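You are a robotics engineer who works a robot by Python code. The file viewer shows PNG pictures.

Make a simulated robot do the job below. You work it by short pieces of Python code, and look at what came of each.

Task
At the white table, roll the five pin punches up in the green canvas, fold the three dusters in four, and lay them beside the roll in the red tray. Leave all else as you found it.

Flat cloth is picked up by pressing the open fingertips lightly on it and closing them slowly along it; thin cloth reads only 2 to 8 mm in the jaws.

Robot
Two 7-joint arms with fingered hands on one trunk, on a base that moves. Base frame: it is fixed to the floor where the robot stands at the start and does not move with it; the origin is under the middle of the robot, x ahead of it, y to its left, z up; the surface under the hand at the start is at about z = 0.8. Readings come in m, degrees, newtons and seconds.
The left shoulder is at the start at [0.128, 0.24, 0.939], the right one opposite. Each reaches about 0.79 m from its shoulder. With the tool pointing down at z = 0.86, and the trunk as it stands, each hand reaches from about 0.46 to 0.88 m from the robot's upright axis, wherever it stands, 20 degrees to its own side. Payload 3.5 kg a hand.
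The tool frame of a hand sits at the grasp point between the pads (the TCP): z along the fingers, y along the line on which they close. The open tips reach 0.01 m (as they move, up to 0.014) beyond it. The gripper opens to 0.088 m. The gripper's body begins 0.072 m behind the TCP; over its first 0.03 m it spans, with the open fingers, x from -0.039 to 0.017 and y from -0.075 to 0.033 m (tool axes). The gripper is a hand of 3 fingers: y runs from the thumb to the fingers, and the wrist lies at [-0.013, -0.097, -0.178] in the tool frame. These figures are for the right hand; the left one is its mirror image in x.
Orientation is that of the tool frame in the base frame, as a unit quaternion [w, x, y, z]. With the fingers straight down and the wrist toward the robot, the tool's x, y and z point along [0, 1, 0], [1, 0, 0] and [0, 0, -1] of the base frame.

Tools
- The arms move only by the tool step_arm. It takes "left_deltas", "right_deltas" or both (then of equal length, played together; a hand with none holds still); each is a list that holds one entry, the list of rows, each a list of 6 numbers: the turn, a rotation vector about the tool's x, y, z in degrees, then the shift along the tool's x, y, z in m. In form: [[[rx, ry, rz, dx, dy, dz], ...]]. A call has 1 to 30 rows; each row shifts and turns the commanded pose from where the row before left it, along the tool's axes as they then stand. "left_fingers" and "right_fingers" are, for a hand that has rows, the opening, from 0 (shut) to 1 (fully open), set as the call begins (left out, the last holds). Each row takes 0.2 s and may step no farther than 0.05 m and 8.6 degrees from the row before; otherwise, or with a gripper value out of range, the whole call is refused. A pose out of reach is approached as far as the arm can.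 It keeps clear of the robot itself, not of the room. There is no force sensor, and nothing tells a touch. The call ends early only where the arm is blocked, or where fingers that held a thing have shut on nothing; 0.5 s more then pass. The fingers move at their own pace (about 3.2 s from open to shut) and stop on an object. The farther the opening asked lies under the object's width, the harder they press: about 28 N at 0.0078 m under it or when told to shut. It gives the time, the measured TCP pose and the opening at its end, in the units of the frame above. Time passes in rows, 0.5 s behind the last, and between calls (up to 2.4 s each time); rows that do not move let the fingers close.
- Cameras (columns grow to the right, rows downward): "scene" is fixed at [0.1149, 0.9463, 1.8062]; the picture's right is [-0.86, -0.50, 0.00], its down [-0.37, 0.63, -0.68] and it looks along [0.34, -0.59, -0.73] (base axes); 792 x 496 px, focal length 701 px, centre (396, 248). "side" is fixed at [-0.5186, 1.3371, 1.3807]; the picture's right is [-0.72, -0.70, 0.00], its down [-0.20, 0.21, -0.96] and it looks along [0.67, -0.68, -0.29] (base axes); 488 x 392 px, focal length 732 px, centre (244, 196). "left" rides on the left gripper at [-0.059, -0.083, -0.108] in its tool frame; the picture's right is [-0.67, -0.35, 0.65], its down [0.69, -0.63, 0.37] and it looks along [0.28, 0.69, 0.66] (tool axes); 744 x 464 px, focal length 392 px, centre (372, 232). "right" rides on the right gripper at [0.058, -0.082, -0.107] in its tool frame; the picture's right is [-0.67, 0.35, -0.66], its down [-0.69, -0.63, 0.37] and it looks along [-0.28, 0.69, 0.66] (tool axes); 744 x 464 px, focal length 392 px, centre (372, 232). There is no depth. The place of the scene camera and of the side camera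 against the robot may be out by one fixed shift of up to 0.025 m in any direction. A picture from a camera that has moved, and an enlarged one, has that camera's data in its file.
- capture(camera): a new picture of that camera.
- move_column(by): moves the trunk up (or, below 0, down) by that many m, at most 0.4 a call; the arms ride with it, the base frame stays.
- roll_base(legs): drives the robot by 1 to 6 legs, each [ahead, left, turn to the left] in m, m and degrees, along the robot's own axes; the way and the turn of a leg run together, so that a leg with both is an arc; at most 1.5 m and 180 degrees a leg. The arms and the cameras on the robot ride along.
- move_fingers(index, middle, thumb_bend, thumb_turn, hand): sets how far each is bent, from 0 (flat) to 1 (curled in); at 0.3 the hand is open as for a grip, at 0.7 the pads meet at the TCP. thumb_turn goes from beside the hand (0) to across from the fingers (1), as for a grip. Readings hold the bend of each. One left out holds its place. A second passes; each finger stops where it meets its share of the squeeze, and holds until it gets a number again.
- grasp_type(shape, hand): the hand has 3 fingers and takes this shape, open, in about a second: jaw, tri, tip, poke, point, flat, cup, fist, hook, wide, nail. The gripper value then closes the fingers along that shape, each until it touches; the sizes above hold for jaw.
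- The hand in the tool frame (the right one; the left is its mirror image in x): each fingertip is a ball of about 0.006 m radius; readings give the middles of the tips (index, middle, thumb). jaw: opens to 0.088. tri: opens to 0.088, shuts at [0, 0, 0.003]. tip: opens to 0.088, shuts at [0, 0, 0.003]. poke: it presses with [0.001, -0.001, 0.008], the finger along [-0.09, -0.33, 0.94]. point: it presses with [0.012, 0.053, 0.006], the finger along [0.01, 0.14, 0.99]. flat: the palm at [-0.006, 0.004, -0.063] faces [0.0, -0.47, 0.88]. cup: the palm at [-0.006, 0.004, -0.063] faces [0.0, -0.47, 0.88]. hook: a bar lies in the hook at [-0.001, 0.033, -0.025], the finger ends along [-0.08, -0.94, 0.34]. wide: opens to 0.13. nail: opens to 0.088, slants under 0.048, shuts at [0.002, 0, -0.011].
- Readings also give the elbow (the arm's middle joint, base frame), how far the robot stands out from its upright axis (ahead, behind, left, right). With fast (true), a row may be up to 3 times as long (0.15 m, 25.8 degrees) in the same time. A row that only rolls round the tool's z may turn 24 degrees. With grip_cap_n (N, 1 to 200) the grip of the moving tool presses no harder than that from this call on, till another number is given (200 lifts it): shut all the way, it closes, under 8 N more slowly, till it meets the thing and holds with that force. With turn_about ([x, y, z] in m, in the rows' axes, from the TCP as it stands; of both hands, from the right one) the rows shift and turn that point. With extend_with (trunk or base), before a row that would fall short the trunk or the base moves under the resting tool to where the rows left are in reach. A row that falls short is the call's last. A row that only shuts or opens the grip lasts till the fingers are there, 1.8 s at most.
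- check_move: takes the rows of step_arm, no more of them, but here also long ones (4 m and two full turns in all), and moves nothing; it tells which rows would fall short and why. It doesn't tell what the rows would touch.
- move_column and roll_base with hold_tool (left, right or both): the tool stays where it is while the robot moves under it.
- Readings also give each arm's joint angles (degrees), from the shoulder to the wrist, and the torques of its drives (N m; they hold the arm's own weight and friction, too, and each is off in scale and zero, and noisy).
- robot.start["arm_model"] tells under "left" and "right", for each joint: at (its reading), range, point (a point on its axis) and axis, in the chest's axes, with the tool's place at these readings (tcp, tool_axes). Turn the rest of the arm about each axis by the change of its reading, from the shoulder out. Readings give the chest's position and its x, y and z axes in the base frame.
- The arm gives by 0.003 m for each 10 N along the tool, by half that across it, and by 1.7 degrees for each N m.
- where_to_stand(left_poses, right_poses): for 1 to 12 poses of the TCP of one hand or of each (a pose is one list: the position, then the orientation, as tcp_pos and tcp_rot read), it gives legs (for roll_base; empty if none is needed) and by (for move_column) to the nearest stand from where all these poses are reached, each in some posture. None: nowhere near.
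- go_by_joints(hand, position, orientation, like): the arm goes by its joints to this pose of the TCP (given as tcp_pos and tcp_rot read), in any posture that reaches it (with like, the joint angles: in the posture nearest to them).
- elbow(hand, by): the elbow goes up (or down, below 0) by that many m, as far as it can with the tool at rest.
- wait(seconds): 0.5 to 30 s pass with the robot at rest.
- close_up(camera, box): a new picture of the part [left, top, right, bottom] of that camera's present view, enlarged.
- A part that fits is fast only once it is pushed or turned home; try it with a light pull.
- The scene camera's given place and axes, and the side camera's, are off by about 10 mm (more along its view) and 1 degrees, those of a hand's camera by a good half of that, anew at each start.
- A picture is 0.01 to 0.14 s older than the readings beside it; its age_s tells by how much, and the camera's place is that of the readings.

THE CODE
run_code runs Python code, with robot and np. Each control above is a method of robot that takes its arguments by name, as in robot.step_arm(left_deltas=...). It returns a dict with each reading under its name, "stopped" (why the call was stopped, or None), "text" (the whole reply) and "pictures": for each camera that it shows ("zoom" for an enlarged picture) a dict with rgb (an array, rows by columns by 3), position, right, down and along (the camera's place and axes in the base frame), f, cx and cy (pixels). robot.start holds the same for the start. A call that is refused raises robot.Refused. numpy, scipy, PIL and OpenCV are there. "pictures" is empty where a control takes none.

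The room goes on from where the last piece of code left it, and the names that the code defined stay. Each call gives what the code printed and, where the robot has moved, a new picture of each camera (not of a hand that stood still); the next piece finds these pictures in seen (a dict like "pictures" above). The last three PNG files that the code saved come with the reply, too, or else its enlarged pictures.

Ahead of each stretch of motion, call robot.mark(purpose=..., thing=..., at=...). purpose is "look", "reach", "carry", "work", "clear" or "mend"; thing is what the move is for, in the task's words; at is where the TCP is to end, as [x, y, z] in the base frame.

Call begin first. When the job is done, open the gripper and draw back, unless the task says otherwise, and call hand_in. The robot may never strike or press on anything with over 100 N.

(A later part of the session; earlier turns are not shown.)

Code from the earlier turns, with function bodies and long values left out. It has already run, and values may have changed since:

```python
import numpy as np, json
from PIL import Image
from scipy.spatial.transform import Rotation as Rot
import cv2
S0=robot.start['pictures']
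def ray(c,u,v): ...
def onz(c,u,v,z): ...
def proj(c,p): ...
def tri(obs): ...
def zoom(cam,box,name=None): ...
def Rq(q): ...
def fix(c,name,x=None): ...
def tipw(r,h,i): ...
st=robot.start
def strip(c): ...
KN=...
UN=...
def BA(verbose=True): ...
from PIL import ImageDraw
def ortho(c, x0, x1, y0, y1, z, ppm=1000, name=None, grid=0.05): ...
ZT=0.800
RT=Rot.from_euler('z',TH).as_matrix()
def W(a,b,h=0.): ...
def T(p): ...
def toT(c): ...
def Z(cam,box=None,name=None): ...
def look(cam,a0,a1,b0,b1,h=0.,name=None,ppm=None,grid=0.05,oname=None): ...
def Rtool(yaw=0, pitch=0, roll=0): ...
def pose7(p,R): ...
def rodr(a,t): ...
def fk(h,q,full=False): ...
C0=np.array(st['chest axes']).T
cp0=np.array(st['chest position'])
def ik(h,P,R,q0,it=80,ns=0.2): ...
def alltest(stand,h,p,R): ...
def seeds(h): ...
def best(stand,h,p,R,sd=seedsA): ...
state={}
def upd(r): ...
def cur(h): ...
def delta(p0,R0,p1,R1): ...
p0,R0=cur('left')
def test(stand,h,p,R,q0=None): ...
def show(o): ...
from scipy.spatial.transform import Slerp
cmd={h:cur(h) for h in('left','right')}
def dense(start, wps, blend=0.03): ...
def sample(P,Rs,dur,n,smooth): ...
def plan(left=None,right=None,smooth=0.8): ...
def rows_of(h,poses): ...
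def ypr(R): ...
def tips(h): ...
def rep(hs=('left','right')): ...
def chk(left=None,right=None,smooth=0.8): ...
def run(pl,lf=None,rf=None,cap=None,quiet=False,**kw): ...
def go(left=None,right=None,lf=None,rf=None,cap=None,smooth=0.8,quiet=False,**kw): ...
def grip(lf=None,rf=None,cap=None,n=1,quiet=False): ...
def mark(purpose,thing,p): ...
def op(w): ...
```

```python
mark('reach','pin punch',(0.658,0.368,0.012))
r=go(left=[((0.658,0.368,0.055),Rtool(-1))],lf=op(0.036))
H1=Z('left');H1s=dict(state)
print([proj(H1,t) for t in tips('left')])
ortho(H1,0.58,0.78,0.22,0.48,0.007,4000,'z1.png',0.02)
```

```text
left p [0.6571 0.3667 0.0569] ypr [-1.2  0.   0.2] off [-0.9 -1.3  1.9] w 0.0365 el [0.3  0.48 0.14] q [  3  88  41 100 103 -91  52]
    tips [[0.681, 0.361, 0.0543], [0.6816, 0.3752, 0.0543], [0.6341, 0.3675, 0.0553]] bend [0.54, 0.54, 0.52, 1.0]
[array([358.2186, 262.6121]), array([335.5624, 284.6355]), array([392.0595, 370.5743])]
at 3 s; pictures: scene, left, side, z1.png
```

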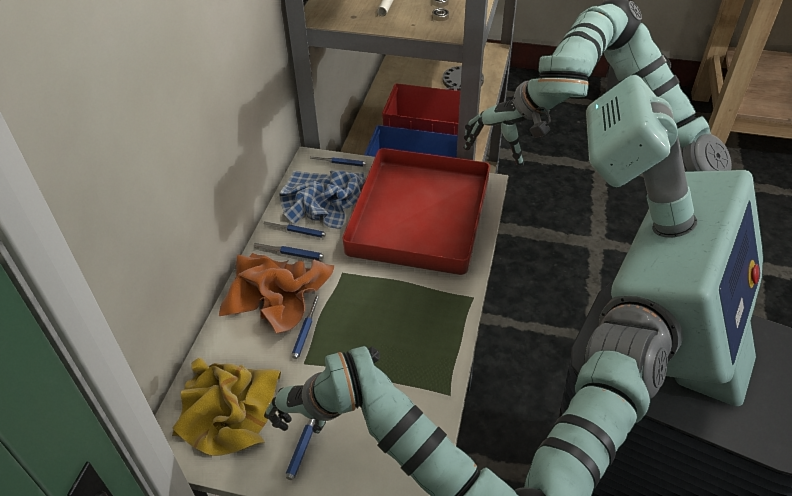

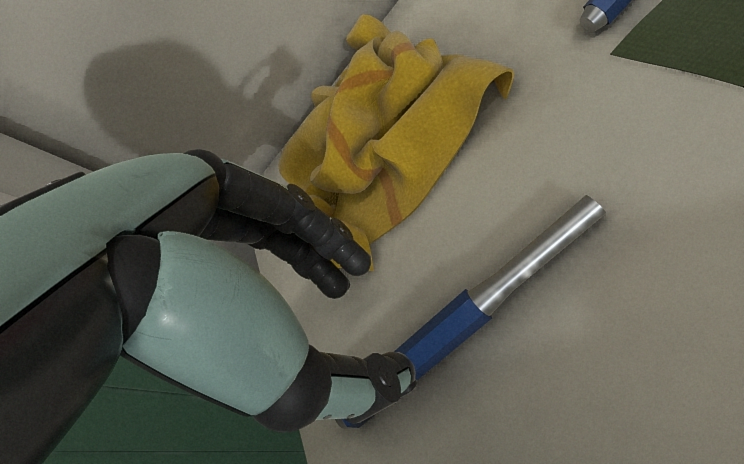

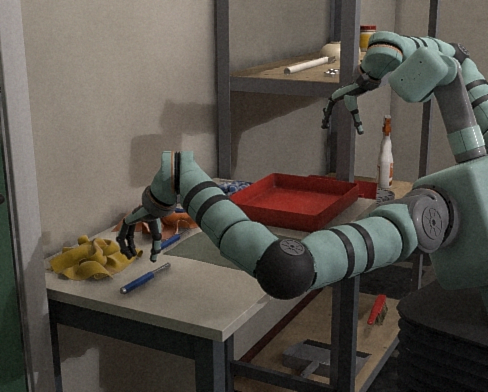

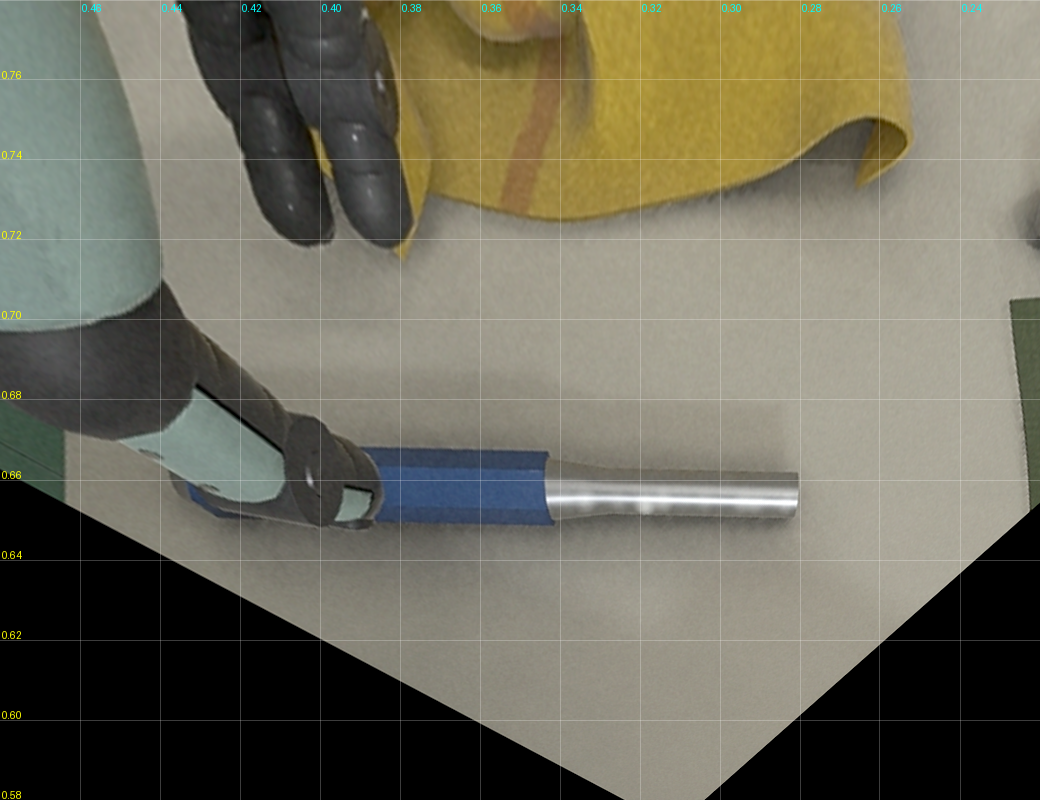

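```python
def sync(*hs):
    for h in hs: cmd[h]=cur(h)
sync('left')
go(left=[((0.6585,0.366,0.0095),Rtool(-1),0.018)],smooth=0.6)
grip(lf=0.0)
mark('carry','pin punch',(0.538,0.127,0.012))
go(left=[((0.6585,0.366,0.03),Rtool(-1),0.015),((0.64,0.335,0.055),Rtool(-1),0.03),((0.538,0.127,0.045),Rtool(0),0.035)])
H=Z('left');ortho(H,0.43,0.66,0.0,0.26,0.0,3500,'z1.png',0.02)
look('side',0.45,0.62,0.02,0.24,0.03,'z2.png')
```

```text
left p [0.6581 0.3658 0.0098] ypr [-0.7  0.  -0.4] off [-0.4 -0.2  0.3] w 0.0365 el [0.3  0.48 0.11] q [  4  84  35 102  96 -86  51]
    tips [[0.682, 0.3603, 0.0072], [0.6825, 0.3745, 0.0071], [0.6351, 0.3664, 0.0082]] bend [0.54, 0.54, 0.52, 1.0]
left p [0.658  0.3655 0.0124] ypr [-0.8  0.2 -0.4] off [-0.5 -0.5  2.9] w 0.0091 el [0.3  0.48 0.11] q [  5  84  35 102  96 -86  51]
    tips [[0.6665, 0.3618, 0.0106], [0.6677, 0.3745, 0.0099], [0.6458, 0.3662, 0.0101]] bend [0.69, 0.68, 0.64, 1.0]
STOPPED stopped in row 6 (left hand): the held thing left the tool; the commanded pose is now the measured one
left p [0.616  0.286  0.0523] ypr [-0.6  0.1 -0.2] off [ 78.  159.    7.3] w 0.0 el [0.3  0.48 0.15] q [  0  91  42 118 102 -94  72]
    tips [[0.6182, 0.2809, 0.0492], [0.6155, 0.2956, 0.05], [0.6162, 0.2876, 0.0523]] bend [0.71, 0.72, 0.74, 1.0]
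Traceback (most recent call last):
  File "code17", line 8, in <module>
    go(left=[((0.6585,0.366,0.03),Rtool(-1),0.015),((0.64,0.335,0.055),Rtool(-1),0.03),((0.538,0.127,0.045),Rtool(0),0.035)])
    ~~^^^^^^^^^^^^^^^^^^^^^^^^^^^^^^^^^^^^^^^^^^^^^^^^^^^^^^^^^^^^^^^^^^^^^^^^^^^^^^^^^^^^^^^^^^^^^^^^^^^^^^^^^^^^^^^^^^^^^^^
  File "code15", line 72, in go
    return run(plan(left,right,smooth),lf,rf,cap,quiet,**kw)
  File "code15", line 68, in run
    raise RuntimeError('stopped')
RuntimeError: stopped
at 8 s; pictures: scene, left, side
```

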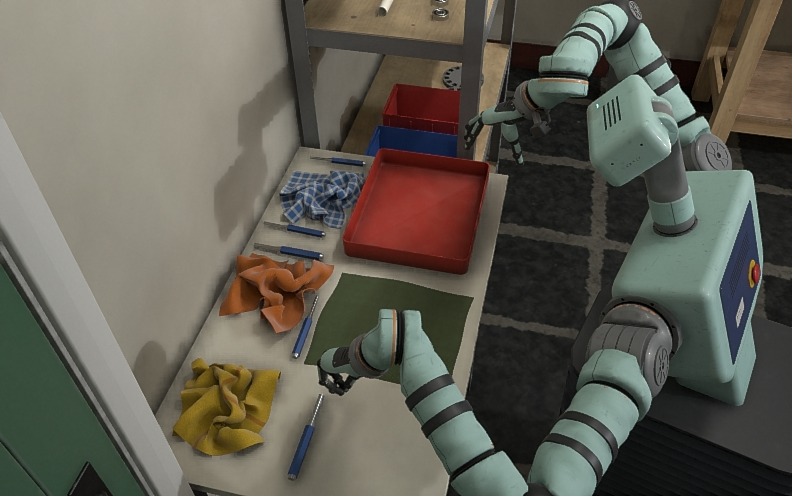

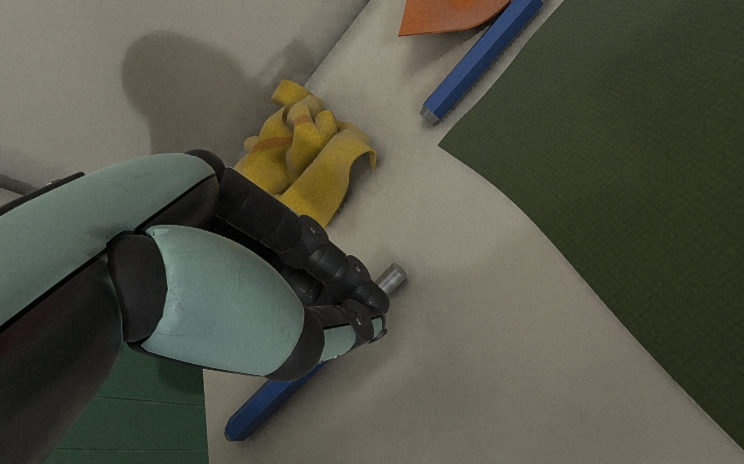

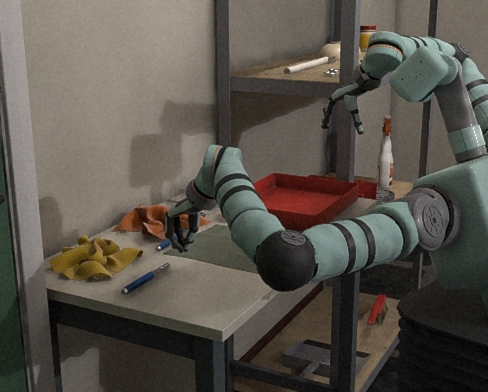

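```python
H2=Z('left');H2s=dict(state)
def crop(c,u,v,r=20,k=10):
    im=c['rgb'];M=np.array([[k,0,-(u-r)*k+k/2-.5],[0,k,-(v-r)*k+k/2-.5]],float)
    o=cv2.warpAffine(np.ascontiguousarray(im),M,(2*r*k,2*r*k),flags=cv2.INTER_CUBIC)
    o=(255*(o/255.)**0.7).astype('u1');I=Image.fromarray(o);D=ImageDraw.Draw(I,'RGBA')
    for i in range(-r,r+1,5):
        x=(i+r)*k;D.line([(x,0),(x,2*r*k)],fill=(255,255,255,50));D.line([(0,x),(2*r*k,x)],fill=(255,255,255,50))
        if i%10==0: D.text((x+1,1),str(u+i),fill=(0,255,255));D.text((1,x+1),str(v+i),fill=(255,255,0))
    return np.array(I)
def sheet(items,name,cols=3):
    ims=[crop(*i) for i in items]
    while len(ims)%cols: ims.append(np.zeros_like(ims[0]))
    Image.fromarray(np.vstack([np.hstack(ims[i:i+cols]) for i in range(0,len(ims),cols)])).save(name)
sheet([(H1,610,55),(H2,440,145),(S0['left'],360,240),(H1,355,260),(H1,335,285),(H2,400,35)],'z1.png')
zq=Z('scene',[290,265,490,405],'z2.png')
```

```text
at 8 s; pictures: z1.png, z2.png
```

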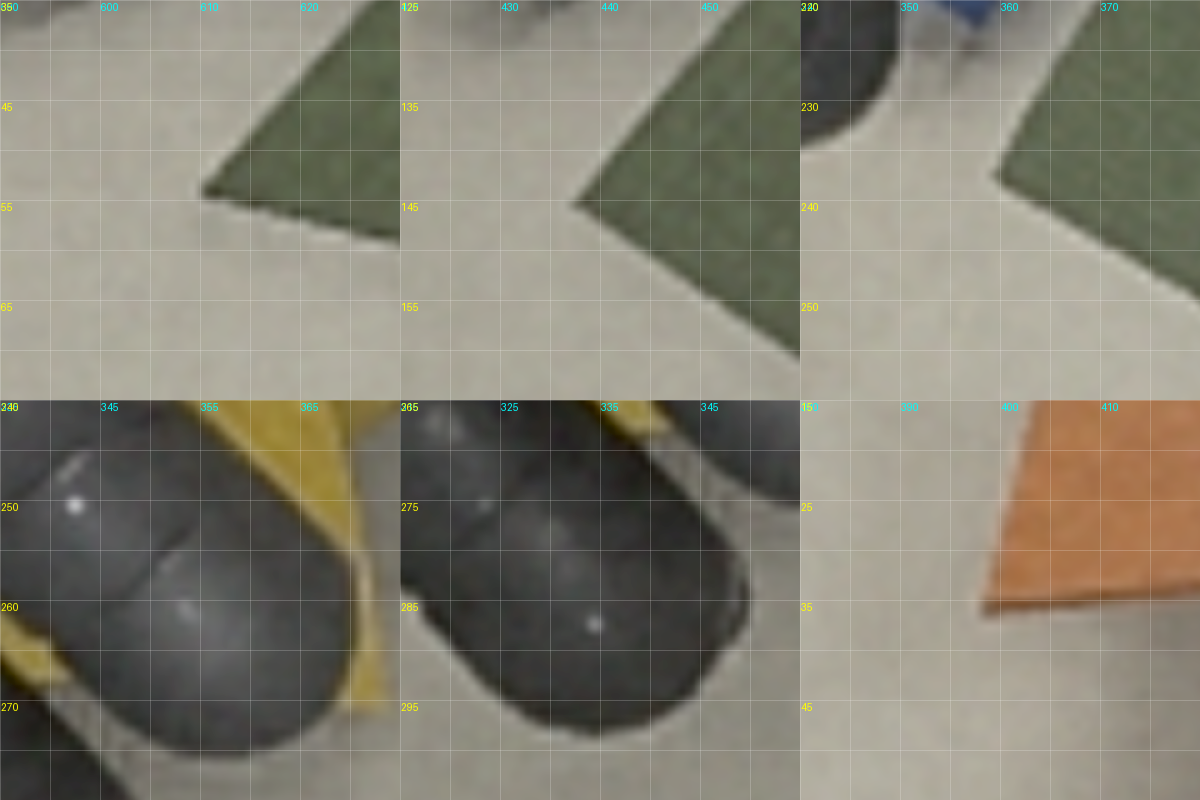

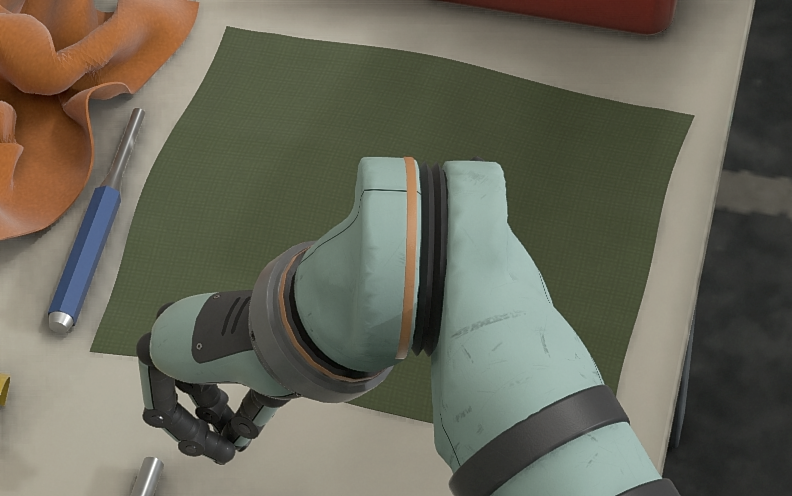

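```python
UN['cFL'][1].extend([('left',H1['raw'],609.8,54.3),('left',H2['raw'],436.9,145.3)])
UN['oC2'][1].append(('left',H2['raw'],398.2,36.3))
KN+=[('left',H1['raw'],356.5,261.5,tipw(H1s,'left',0),2),('left',H1['raw'],334.5,283.5,tipw(H1s,'left',1),2)]
zt=BA()
H2=Z('left')
ortho(H2,0.58,0.78,0.1,0.48,0.007,3000,'z1.png',0.02)
look('scene',0.6,0.78,0.05,0.46,0.007,oname='z3.png',ppm=3000,grid=0.02)
```

```text
{'scene': array([ 0.0026, -0.0155,  0.0041,  0.017 , -0.0076,  0.0066]), 'side': array([ 0.0041,  0.0103,  0.0097,  0.0003, -0.0001,  0.0071]), 'left': array([ 0.0056, -0.002 ,  0.0031,  0.0066,  0.0038,  0.0011]), 'right': array([ 0.0049,  0.0054, -0.0103, -0.0015, -0.0077,  0.0015])} 0.8013602821130094 10.527848341720933 112
cFR [0.6764 0.2024 0.8008] [array([0.7, 0.2]), array([-0.2, -0.8]), array([-0. , -1.1]), array([-0.1, -0.2])]
oC [0.6996 0.195  0.8008] [array([-0.2,  0.2]), array([ 0.4, -0.2]), array([0.3, 0.3]), array([0.3, 0. ])]
cFL [0.6173 0.4147 0.8016] [array([0.2, 0. ]), array([-0.4, -0.8]), array([ 0.7, -0.2]), array([-0.5,  1.3]), array([ 0.5, -0.4])]
cNL [0.3678 0.3462 0.8015] [array([-0.6,  0.1]), array([0.7, 0.1])]
oC2 [0.6807 0.4019 0.8341] [array([-0. ,  0.7]), array([-0.1,  0.4]), array([ 0.2, -1. ])]
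p1tip [0.5502 0.4545 0.8079] [array([ 0.3, -0.3]), array([1.3, 0.4]), array([-2. , -0.5])]
p3end [0.7303 0.1927 0.8076] [array([-0.5, -0.7]), array([-0.7,  0.8]), array([-0.4,  0.1])]
tabFR [ 0.9769 -0.076   0.8014] [array([0.2, 0.3]), array([-0.3,  0.5])]
[array([-1.3,  1.3]), array([-1.3,  0. ]), array([ 1.5, -2.7]), array([0.8, 1.6]), array([ 2.6, -0.3]), array([0.7, 3.4]), array([0.2, 1. ]), array([-1.4, -0.1]), array([-0.8,  0.6]), array([-2.1, -1.7]), array([-0.8, -0.1]), array([ 0.5, -0.3]), array([0.7, 1.4]), array([-0.4, -2. ]), array([0.8, 0.3]), array([0.2, 0.5])]
at 8 s; pictures: z1.png, z3.png
```

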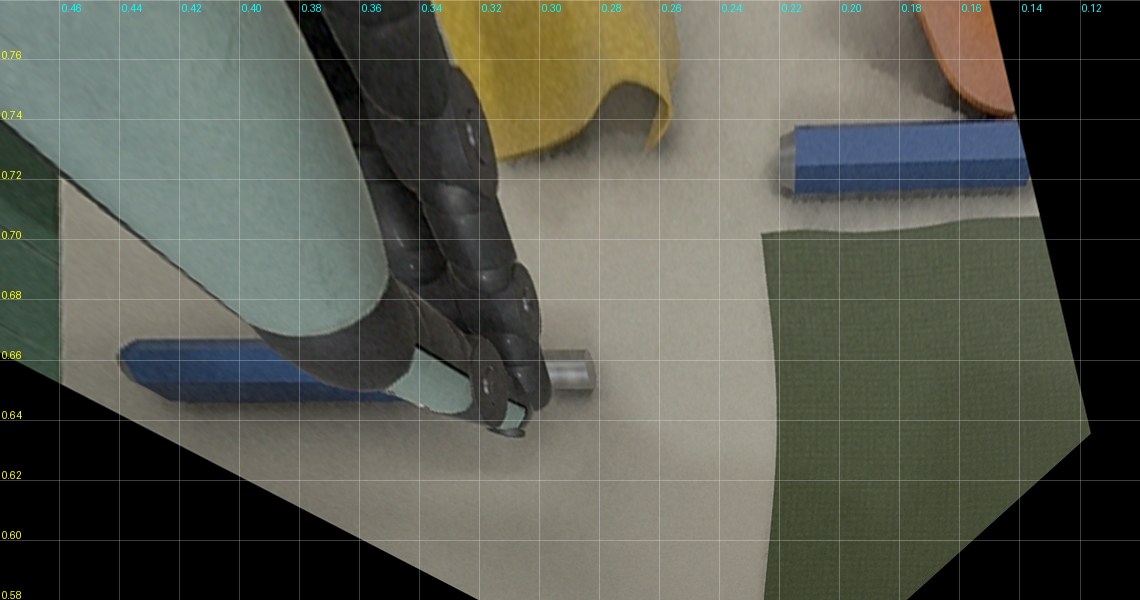

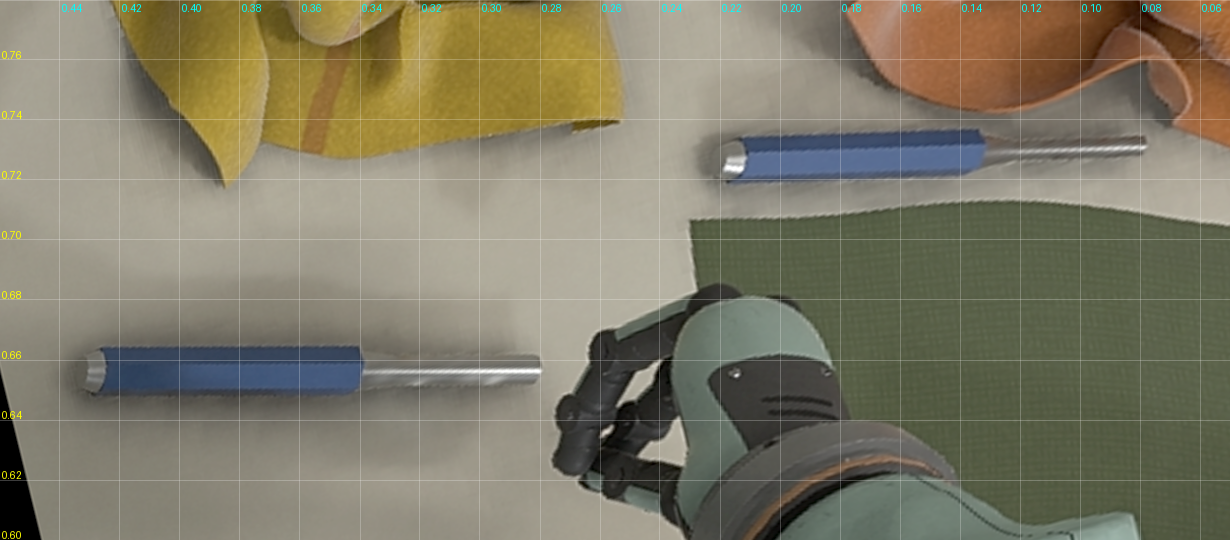

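```python
mark('mend','pin punch',(0.6565,0.366,0.008))
r=upd(robot.grasp_type(shape='nail',hand='left'));rep(['left'])
go(left=[((0.6565,0.366,0.03),Rtool(0))],lf=op(0.028))
print(state['left_fingertips'])
H=Z('left');ortho(H,0.60,0.74,0.26,0.46,0.007,4500,'z1.png',0.02)
look('side',0.62,0.70,0.3,0.43,0.01,'z2.png')
```

```text
left p [0.616  0.286  0.0526] ypr [-0.6  0.1 -0.3] off [ 0.1 -0.   0.3] w 0.0783 el [0.3  0.48 0.15] q [  0  91  42 118 102 -94  72]
    tips [[0.6607, 0.2833, 0.0505], [0.6117, 0.2941, 0.089], [0.5706, 0.2874, 0.0505]] bend [0.33, 0.91, 0.37, 0.99]
left p [0.6562 0.3654 0.0298] ypr [-0.2 -0.2  0. ] off [-0.3 -0.6 -0.2] w 0.0315 el [0.3  0.48 0.13] q [  3  86  38 102  99 -88  53]
    tips [[0.6761, 0.365, 0.04], [0.6536, 0.3731, 0.0687], [0.6344, 0.3646, 0.0422]] bend [0.67, 0.93, 0.43, 1.0]
[[-0.0004, 0.0199, -0.0103], [0.0077, -0.0027, -0.0389], [-0.0009, -0.0218, -0.0123]]
at 10 s; pictures: scene, left, side, z1.png, z2.png
```

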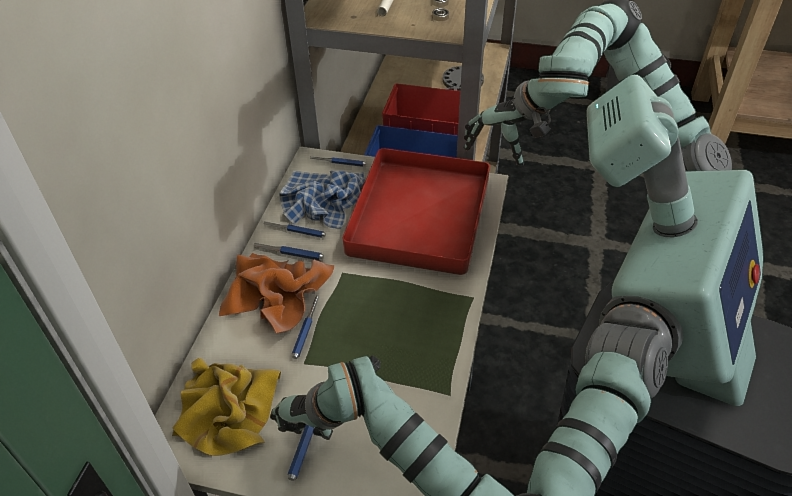

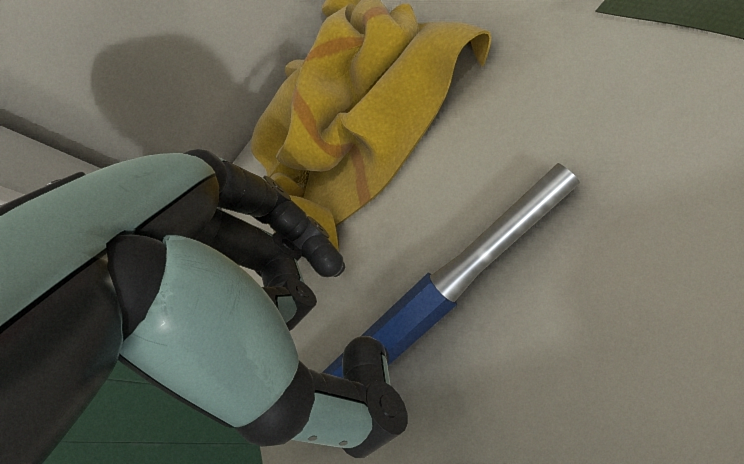

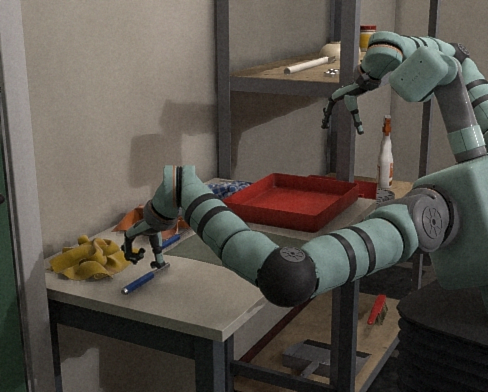

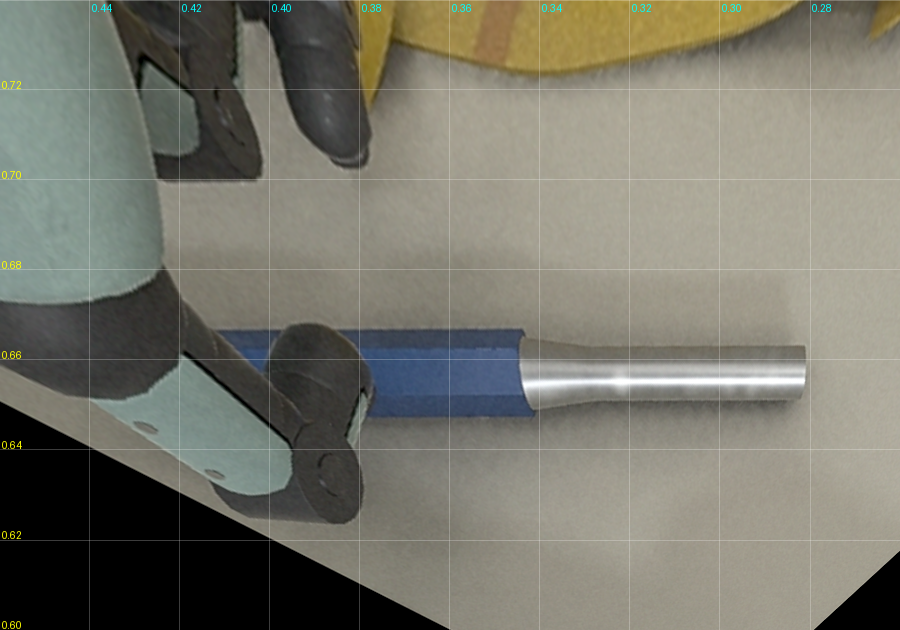

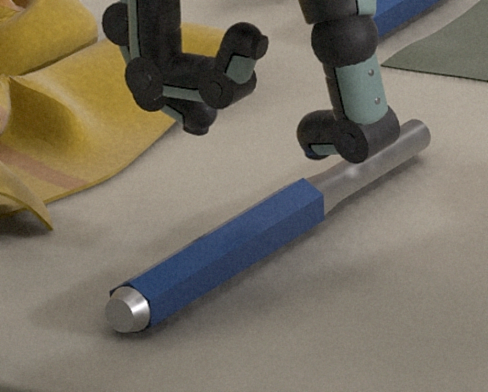

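```python
go(left=[((0.658,0.367,-0.005),Rtool(0),0.012)],smooth=0.6)
print(state['left_fingertips'])
look('side',0.62,0.70,0.3,0.43,0.01,'z1.png')
```

```text
left p [ 0.6581  0.3671 -0.0046] ypr [-0.1 -0.1  0.1] off [0.1 0.1 0.4] w 0.0285 el [0.29 0.48 0.11] q [  3  84  34 103  94 -83  51]
    tips [[0.6781, 0.3666, 0.0057], [0.6555, 0.3747, 0.0343], [0.6379, 0.366, 0.008]] bend [0.68, 0.93, 0.5, 1.0]
[[-0.0004, 0.0199, -0.0103], [0.0077, -0.0027, -0.0389], [-0.0011, -0.0203, -0.0126]]
at 11 s; pictures: scene, left, side, z1.png
```

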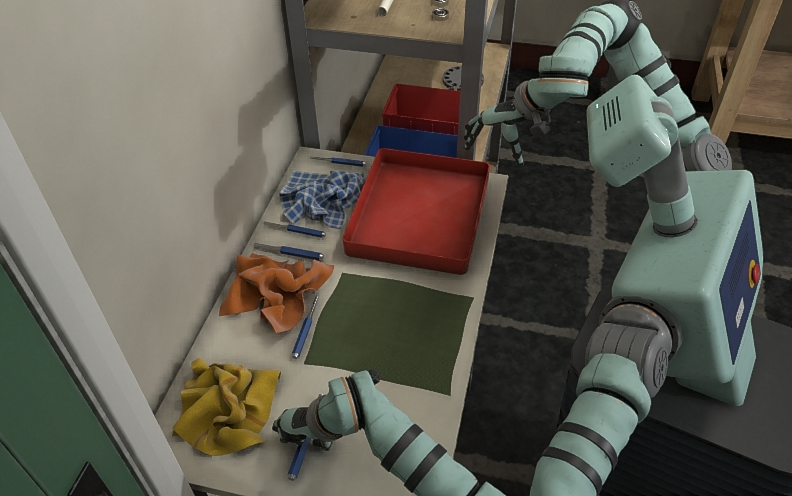

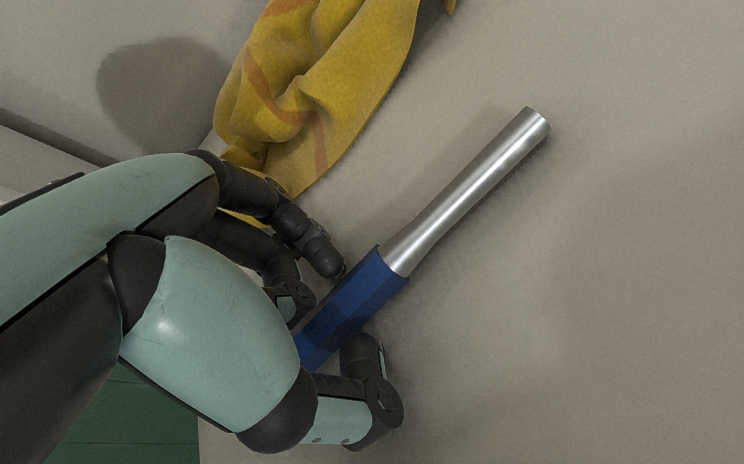

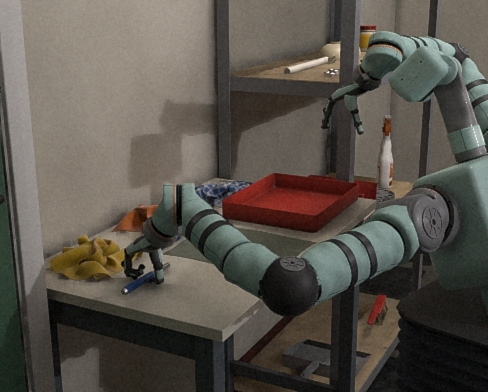

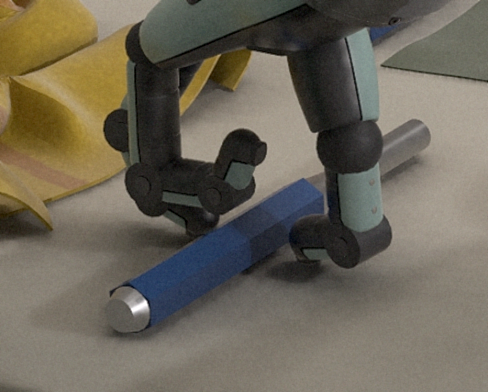

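```python
go(left=[((0.658,0.367,-0.008),Rtool(0),0.012)],smooth=0.2)
print(state['left_fingertips'],state['left_joint torques'])
look('side',0.62,0.70,0.3,0.43,0.01,'z1.png')
```

```text
left p [ 0.6578  0.367  -0.0054] ypr [-0.1  0.1  0.1] off [-0.2  0.   2.6] w 0.0293 el [0.29 0.48 0.11] q [  3  83  34 103  94 -83  51]
    tips [[0.6777, 0.3666, 0.0049], [0.6541, 0.3752, 0.0348], [0.6375, 0.366, 0.0072]] bend [0.68, 0.93, 0.5, 1.0]
[[-0.0004, 0.0199, -0.0103], [0.0082, -0.0037, -0.0402], [-0.0011, -0.0203, -0.0126]] [2.82, 9.23, 3.17, 1.53, 0.32, -0.22, -0.01]
at 12 s; pictures: scene, side, z1.png
```

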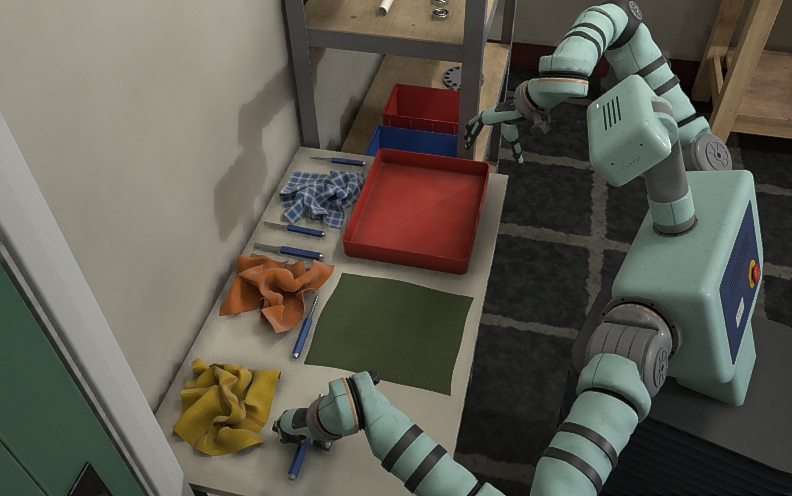

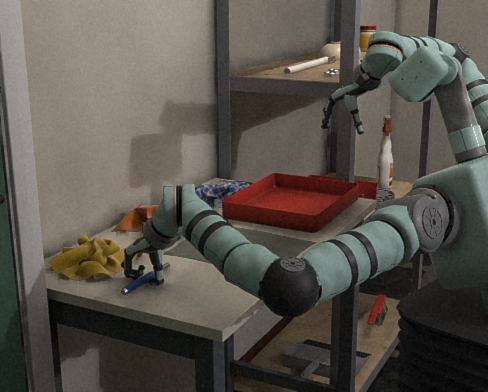

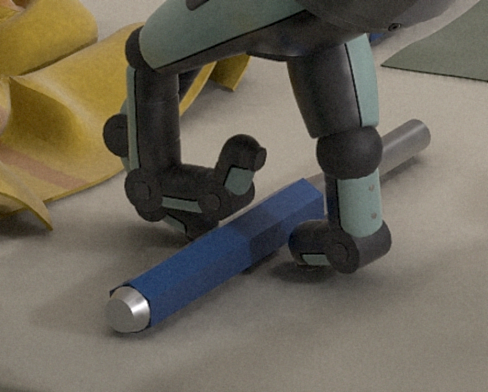

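```python
cmd['left']=cmd['left']
run({'left':[(np.array([0.658,0.367,-0.0062]),Rtool(0))]*2},lf=0.0,cap=6)
grip(lf=0.0)
print(state['left_fingertips'])
look('side',0.62,0.70,0.3,0.43,0.01,'z1.png')
```

```text
left p [ 0.6583  0.3671 -0.005 ] ypr [-0.1  0.   0.2] off [0.3 0.1 1.2] w 0.0179 el [0.29 0.48 0.11] q [  3  83  34 103  94 -83  51]
    tips [[0.6715, 0.3652, 0.0059], [0.6546, 0.3752, 0.0352], [0.643, 0.3651, 0.0055]] bend [0.72, 0.93, 0.5, 1.0]
left p [ 0.6582  0.3675 -0.0059] ypr [-0.1 -0.1  0.1] off [0.2 0.5 0.3] w 0.0141 el [0.29 0.48 0.11] q [  3  83  34 103  94 -83  51]
    tips [[0.6693, 0.3644, 0.005], [0.6552, 0.3756, 0.0368], [0.6444, 0.3646, 0.0055]] bend [0.74, 0.96, 0.5, 1.0]
[[-0.003, 0.0111, -0.0109], [0.0082, -0.003, -0.0427], [-0.0029, -0.0138, -0.0114]]
at 13 s; pictures: scene, left, side, z1.png
```

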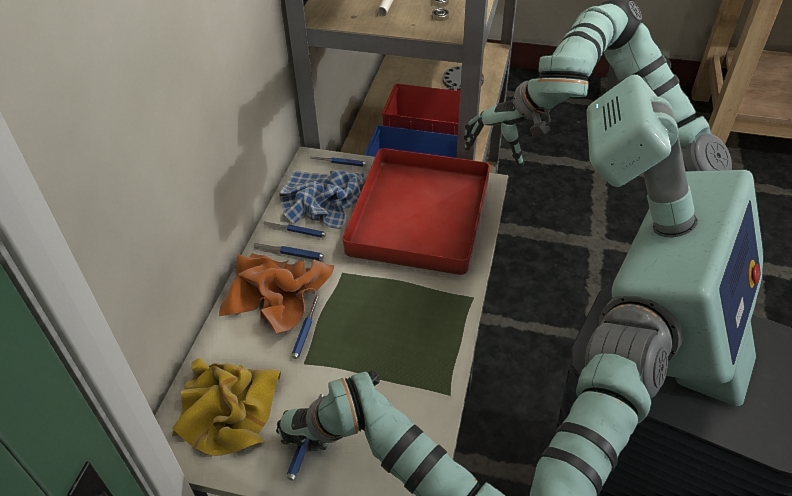

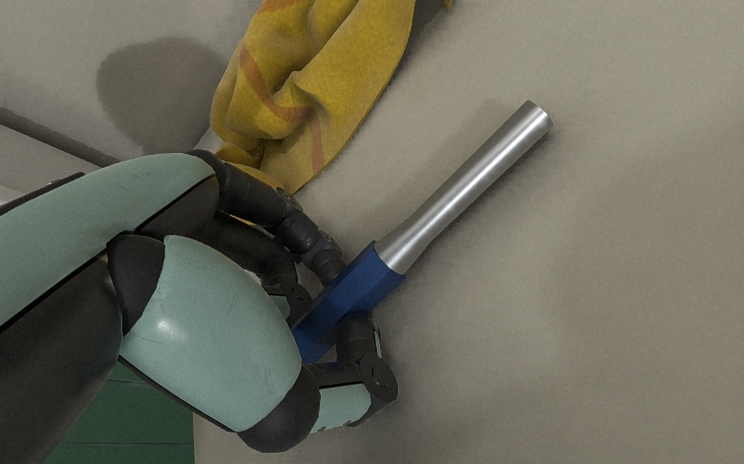

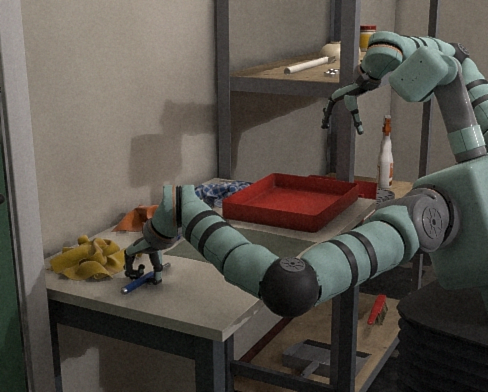

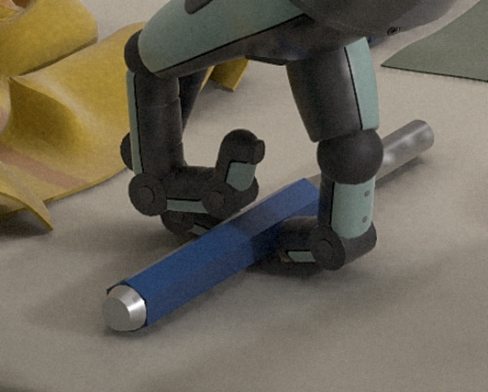

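```python
mark('carry','pin punch',(0.538,0.127,0.0))
go(left=[((0.658,0.367,0.02),Rtool(0),0.008)],smooth=0.6)
print(state['left_fingertips'])
look('side',0.62,0.70,0.28,0.44,0.025,'z1.png')
```

```text
left p [0.6583 0.3668 0.0198] ypr [-0.1 -0.1  0.1] off [ 0.3 -0.2 -0.2] w 0.011 el [0.3  0.48 0.12] q [  3  86  37 102  98 -86  52]
    tips [[0.667, 0.3642, 0.0306], [0.6562, 0.3743, 0.0684], [0.6443, 0.3642, 0.0311]] bend [0.74, 1.0, 0.5, 1.0]
[[-0.0026, 0.0087, -0.0108], [0.0076, -0.0021, -0.0486], [-0.0026, -0.014, -0.0113]]
at 15 s; pictures: scene, left, side, z1.png
```

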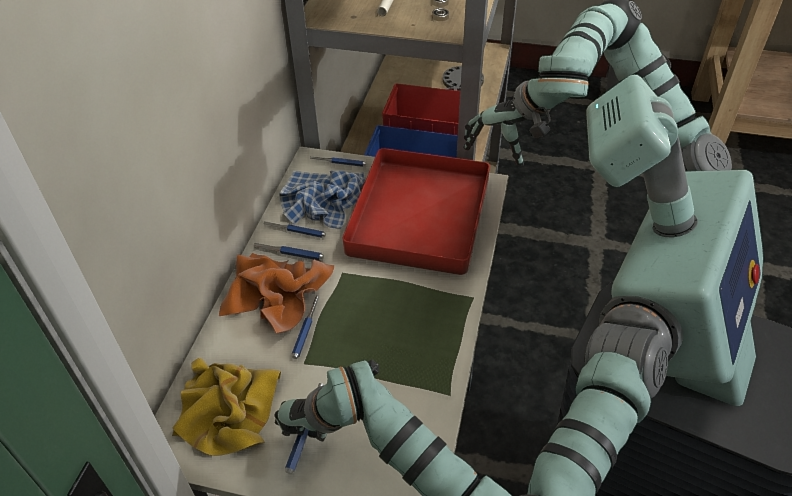

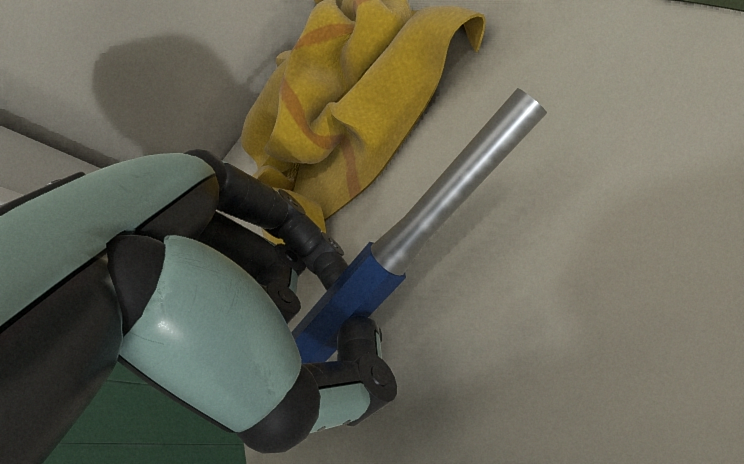

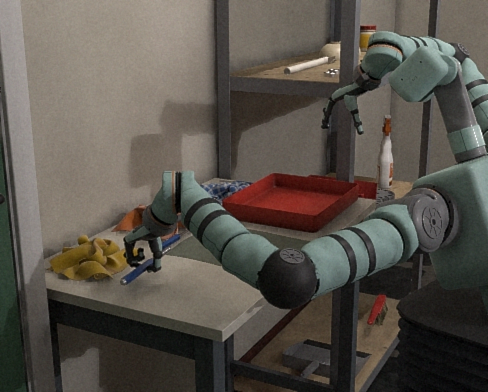

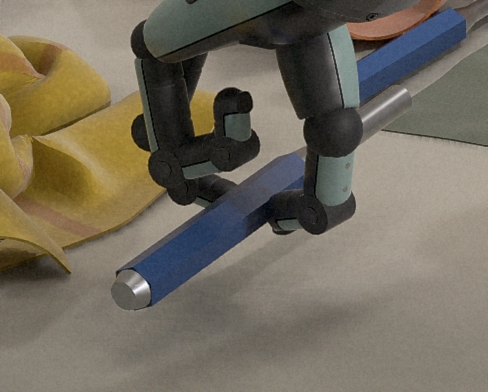

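```python
go(left=[((0.645,0.335,0.03),Rtool(0),0.025),((0.548,0.145,0.028),Rtool(0),0.03),((0.541,0.127,0.012),Rtool(0),0.015),((0.541,0.127,-0.001),Rtool(0),0.008)],smooth=1.0)
print(state['left_fingertips'])
look('side',0.45,0.62,0.02,0.24,0.0,'z1.png')
H=Z('left');ortho(H,0.43,0.66,0.0,0.26,0.004,3500,'z2.png',0.02)
```

```text
left p [0.541  0.127  0.0007] ypr [-0.1  0.   0.2] off [0.  0.  1.7] w 0.0099 el [0.36 0.39 0.3 ] q [ -6 126  32 139  89 -74 118]
    tips [[0.5498, 0.1242, 0.0113], [0.5389, 0.1345, 0.0493], [0.5274, 0.1249, 0.0128]] bend [0.74, 1.0, 0.5, 1.0]
[[-0.0028, 0.0088, -0.0106], [0.0076, -0.0021, -0.0486], [-0.0021, -0.0136, -0.0121]]
at 18 s; pictures: scene, left, side, z1.png, z2.png
```

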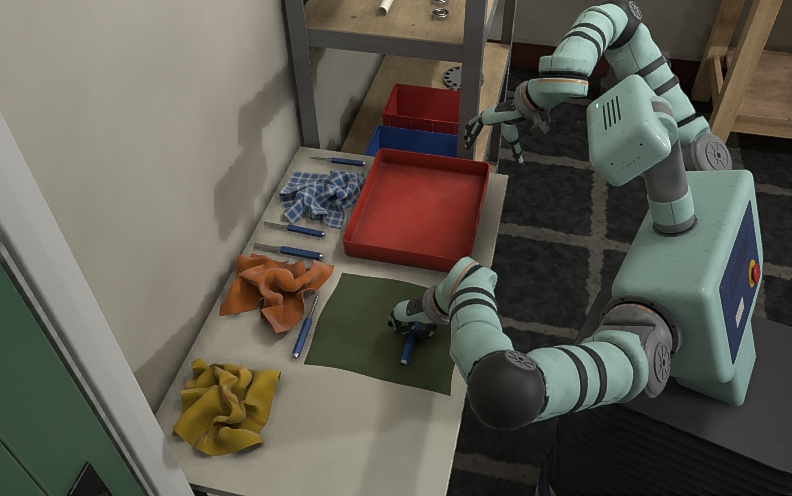

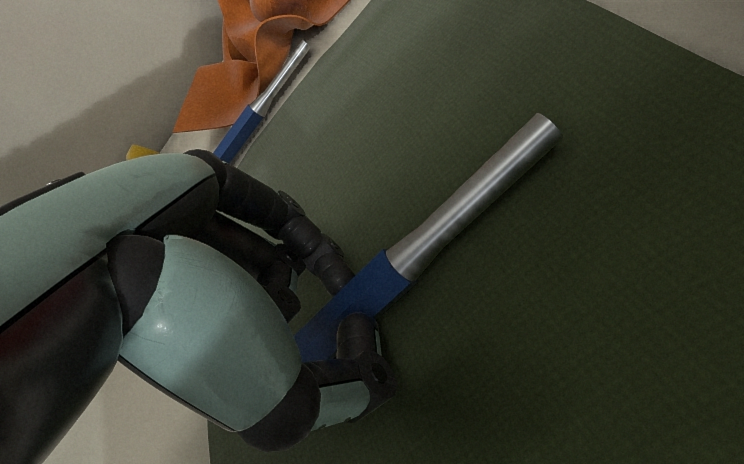

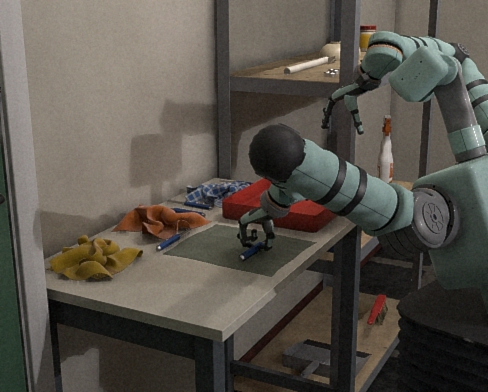

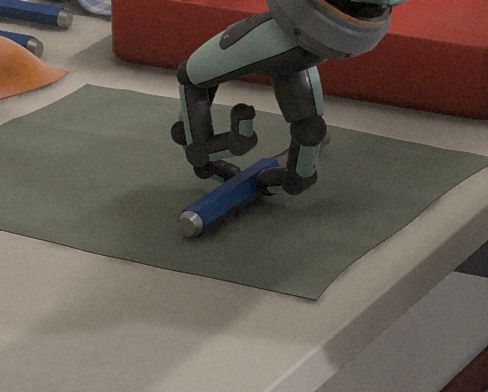

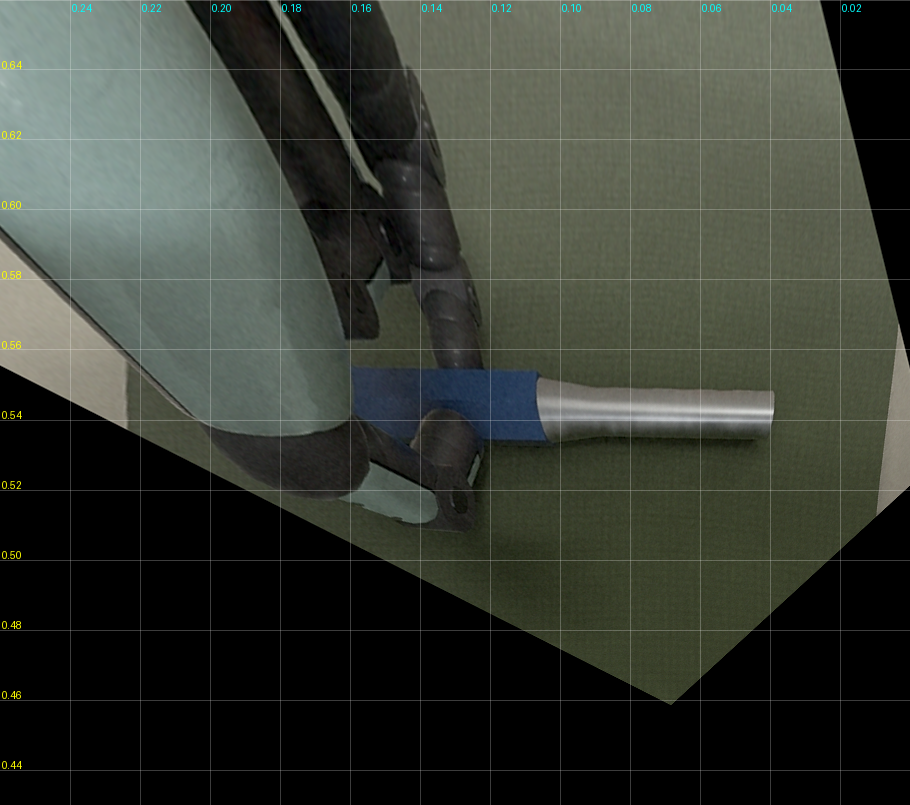

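```python
mark('clear','pin punch',(0.541,0.127,0.02))
grip(lf=op(0.024),quiet=True)
mark('reach','pin punch',(0.729,0.173,-0.005))
go(left=[((0.541,0.127,0.025),Rtool(0),0.015),((0.58,0.135,0.04),Rtool(0),0.03),((0.725,0.173,0.04),Rtool(1),0.04)])
print(state['left_fingertips'])
H=Z('left');ortho(H,0.66,0.82,0.04,0.26,0.006,4500,'z1.png',0.02)
look('side',0.68,0.80,0.08,0.24,0.01,'z2.png')
look('scene',0.43,0.82,-0.02,0.26,0.007,oname='z3.png',ppm=2400,grid=0.02)
```

```text
left p [0.725  0.173  0.0404] ypr [ 0.9 -0.1  0.1] off [-0.   0.   0.4] w 0.0239 el [0.4  0.34 0.31] q [-21 138  35  93 106 -52  73]
    tips [[0.7434, 0.1716, 0.0511], [0.7216, 0.1811, 0.0807], [0.7068, 0.1722, 0.052]] bend [0.7, 0.93, 0.5, 1.0]
[[-0.0017, 0.0184, -0.0107], [0.0082, -0.0033, -0.0403], [-0.0005, -0.0182, -0.0116]]
at 21 s; pictures: scene, left, side, z1.png, z2.png, z3.png
```

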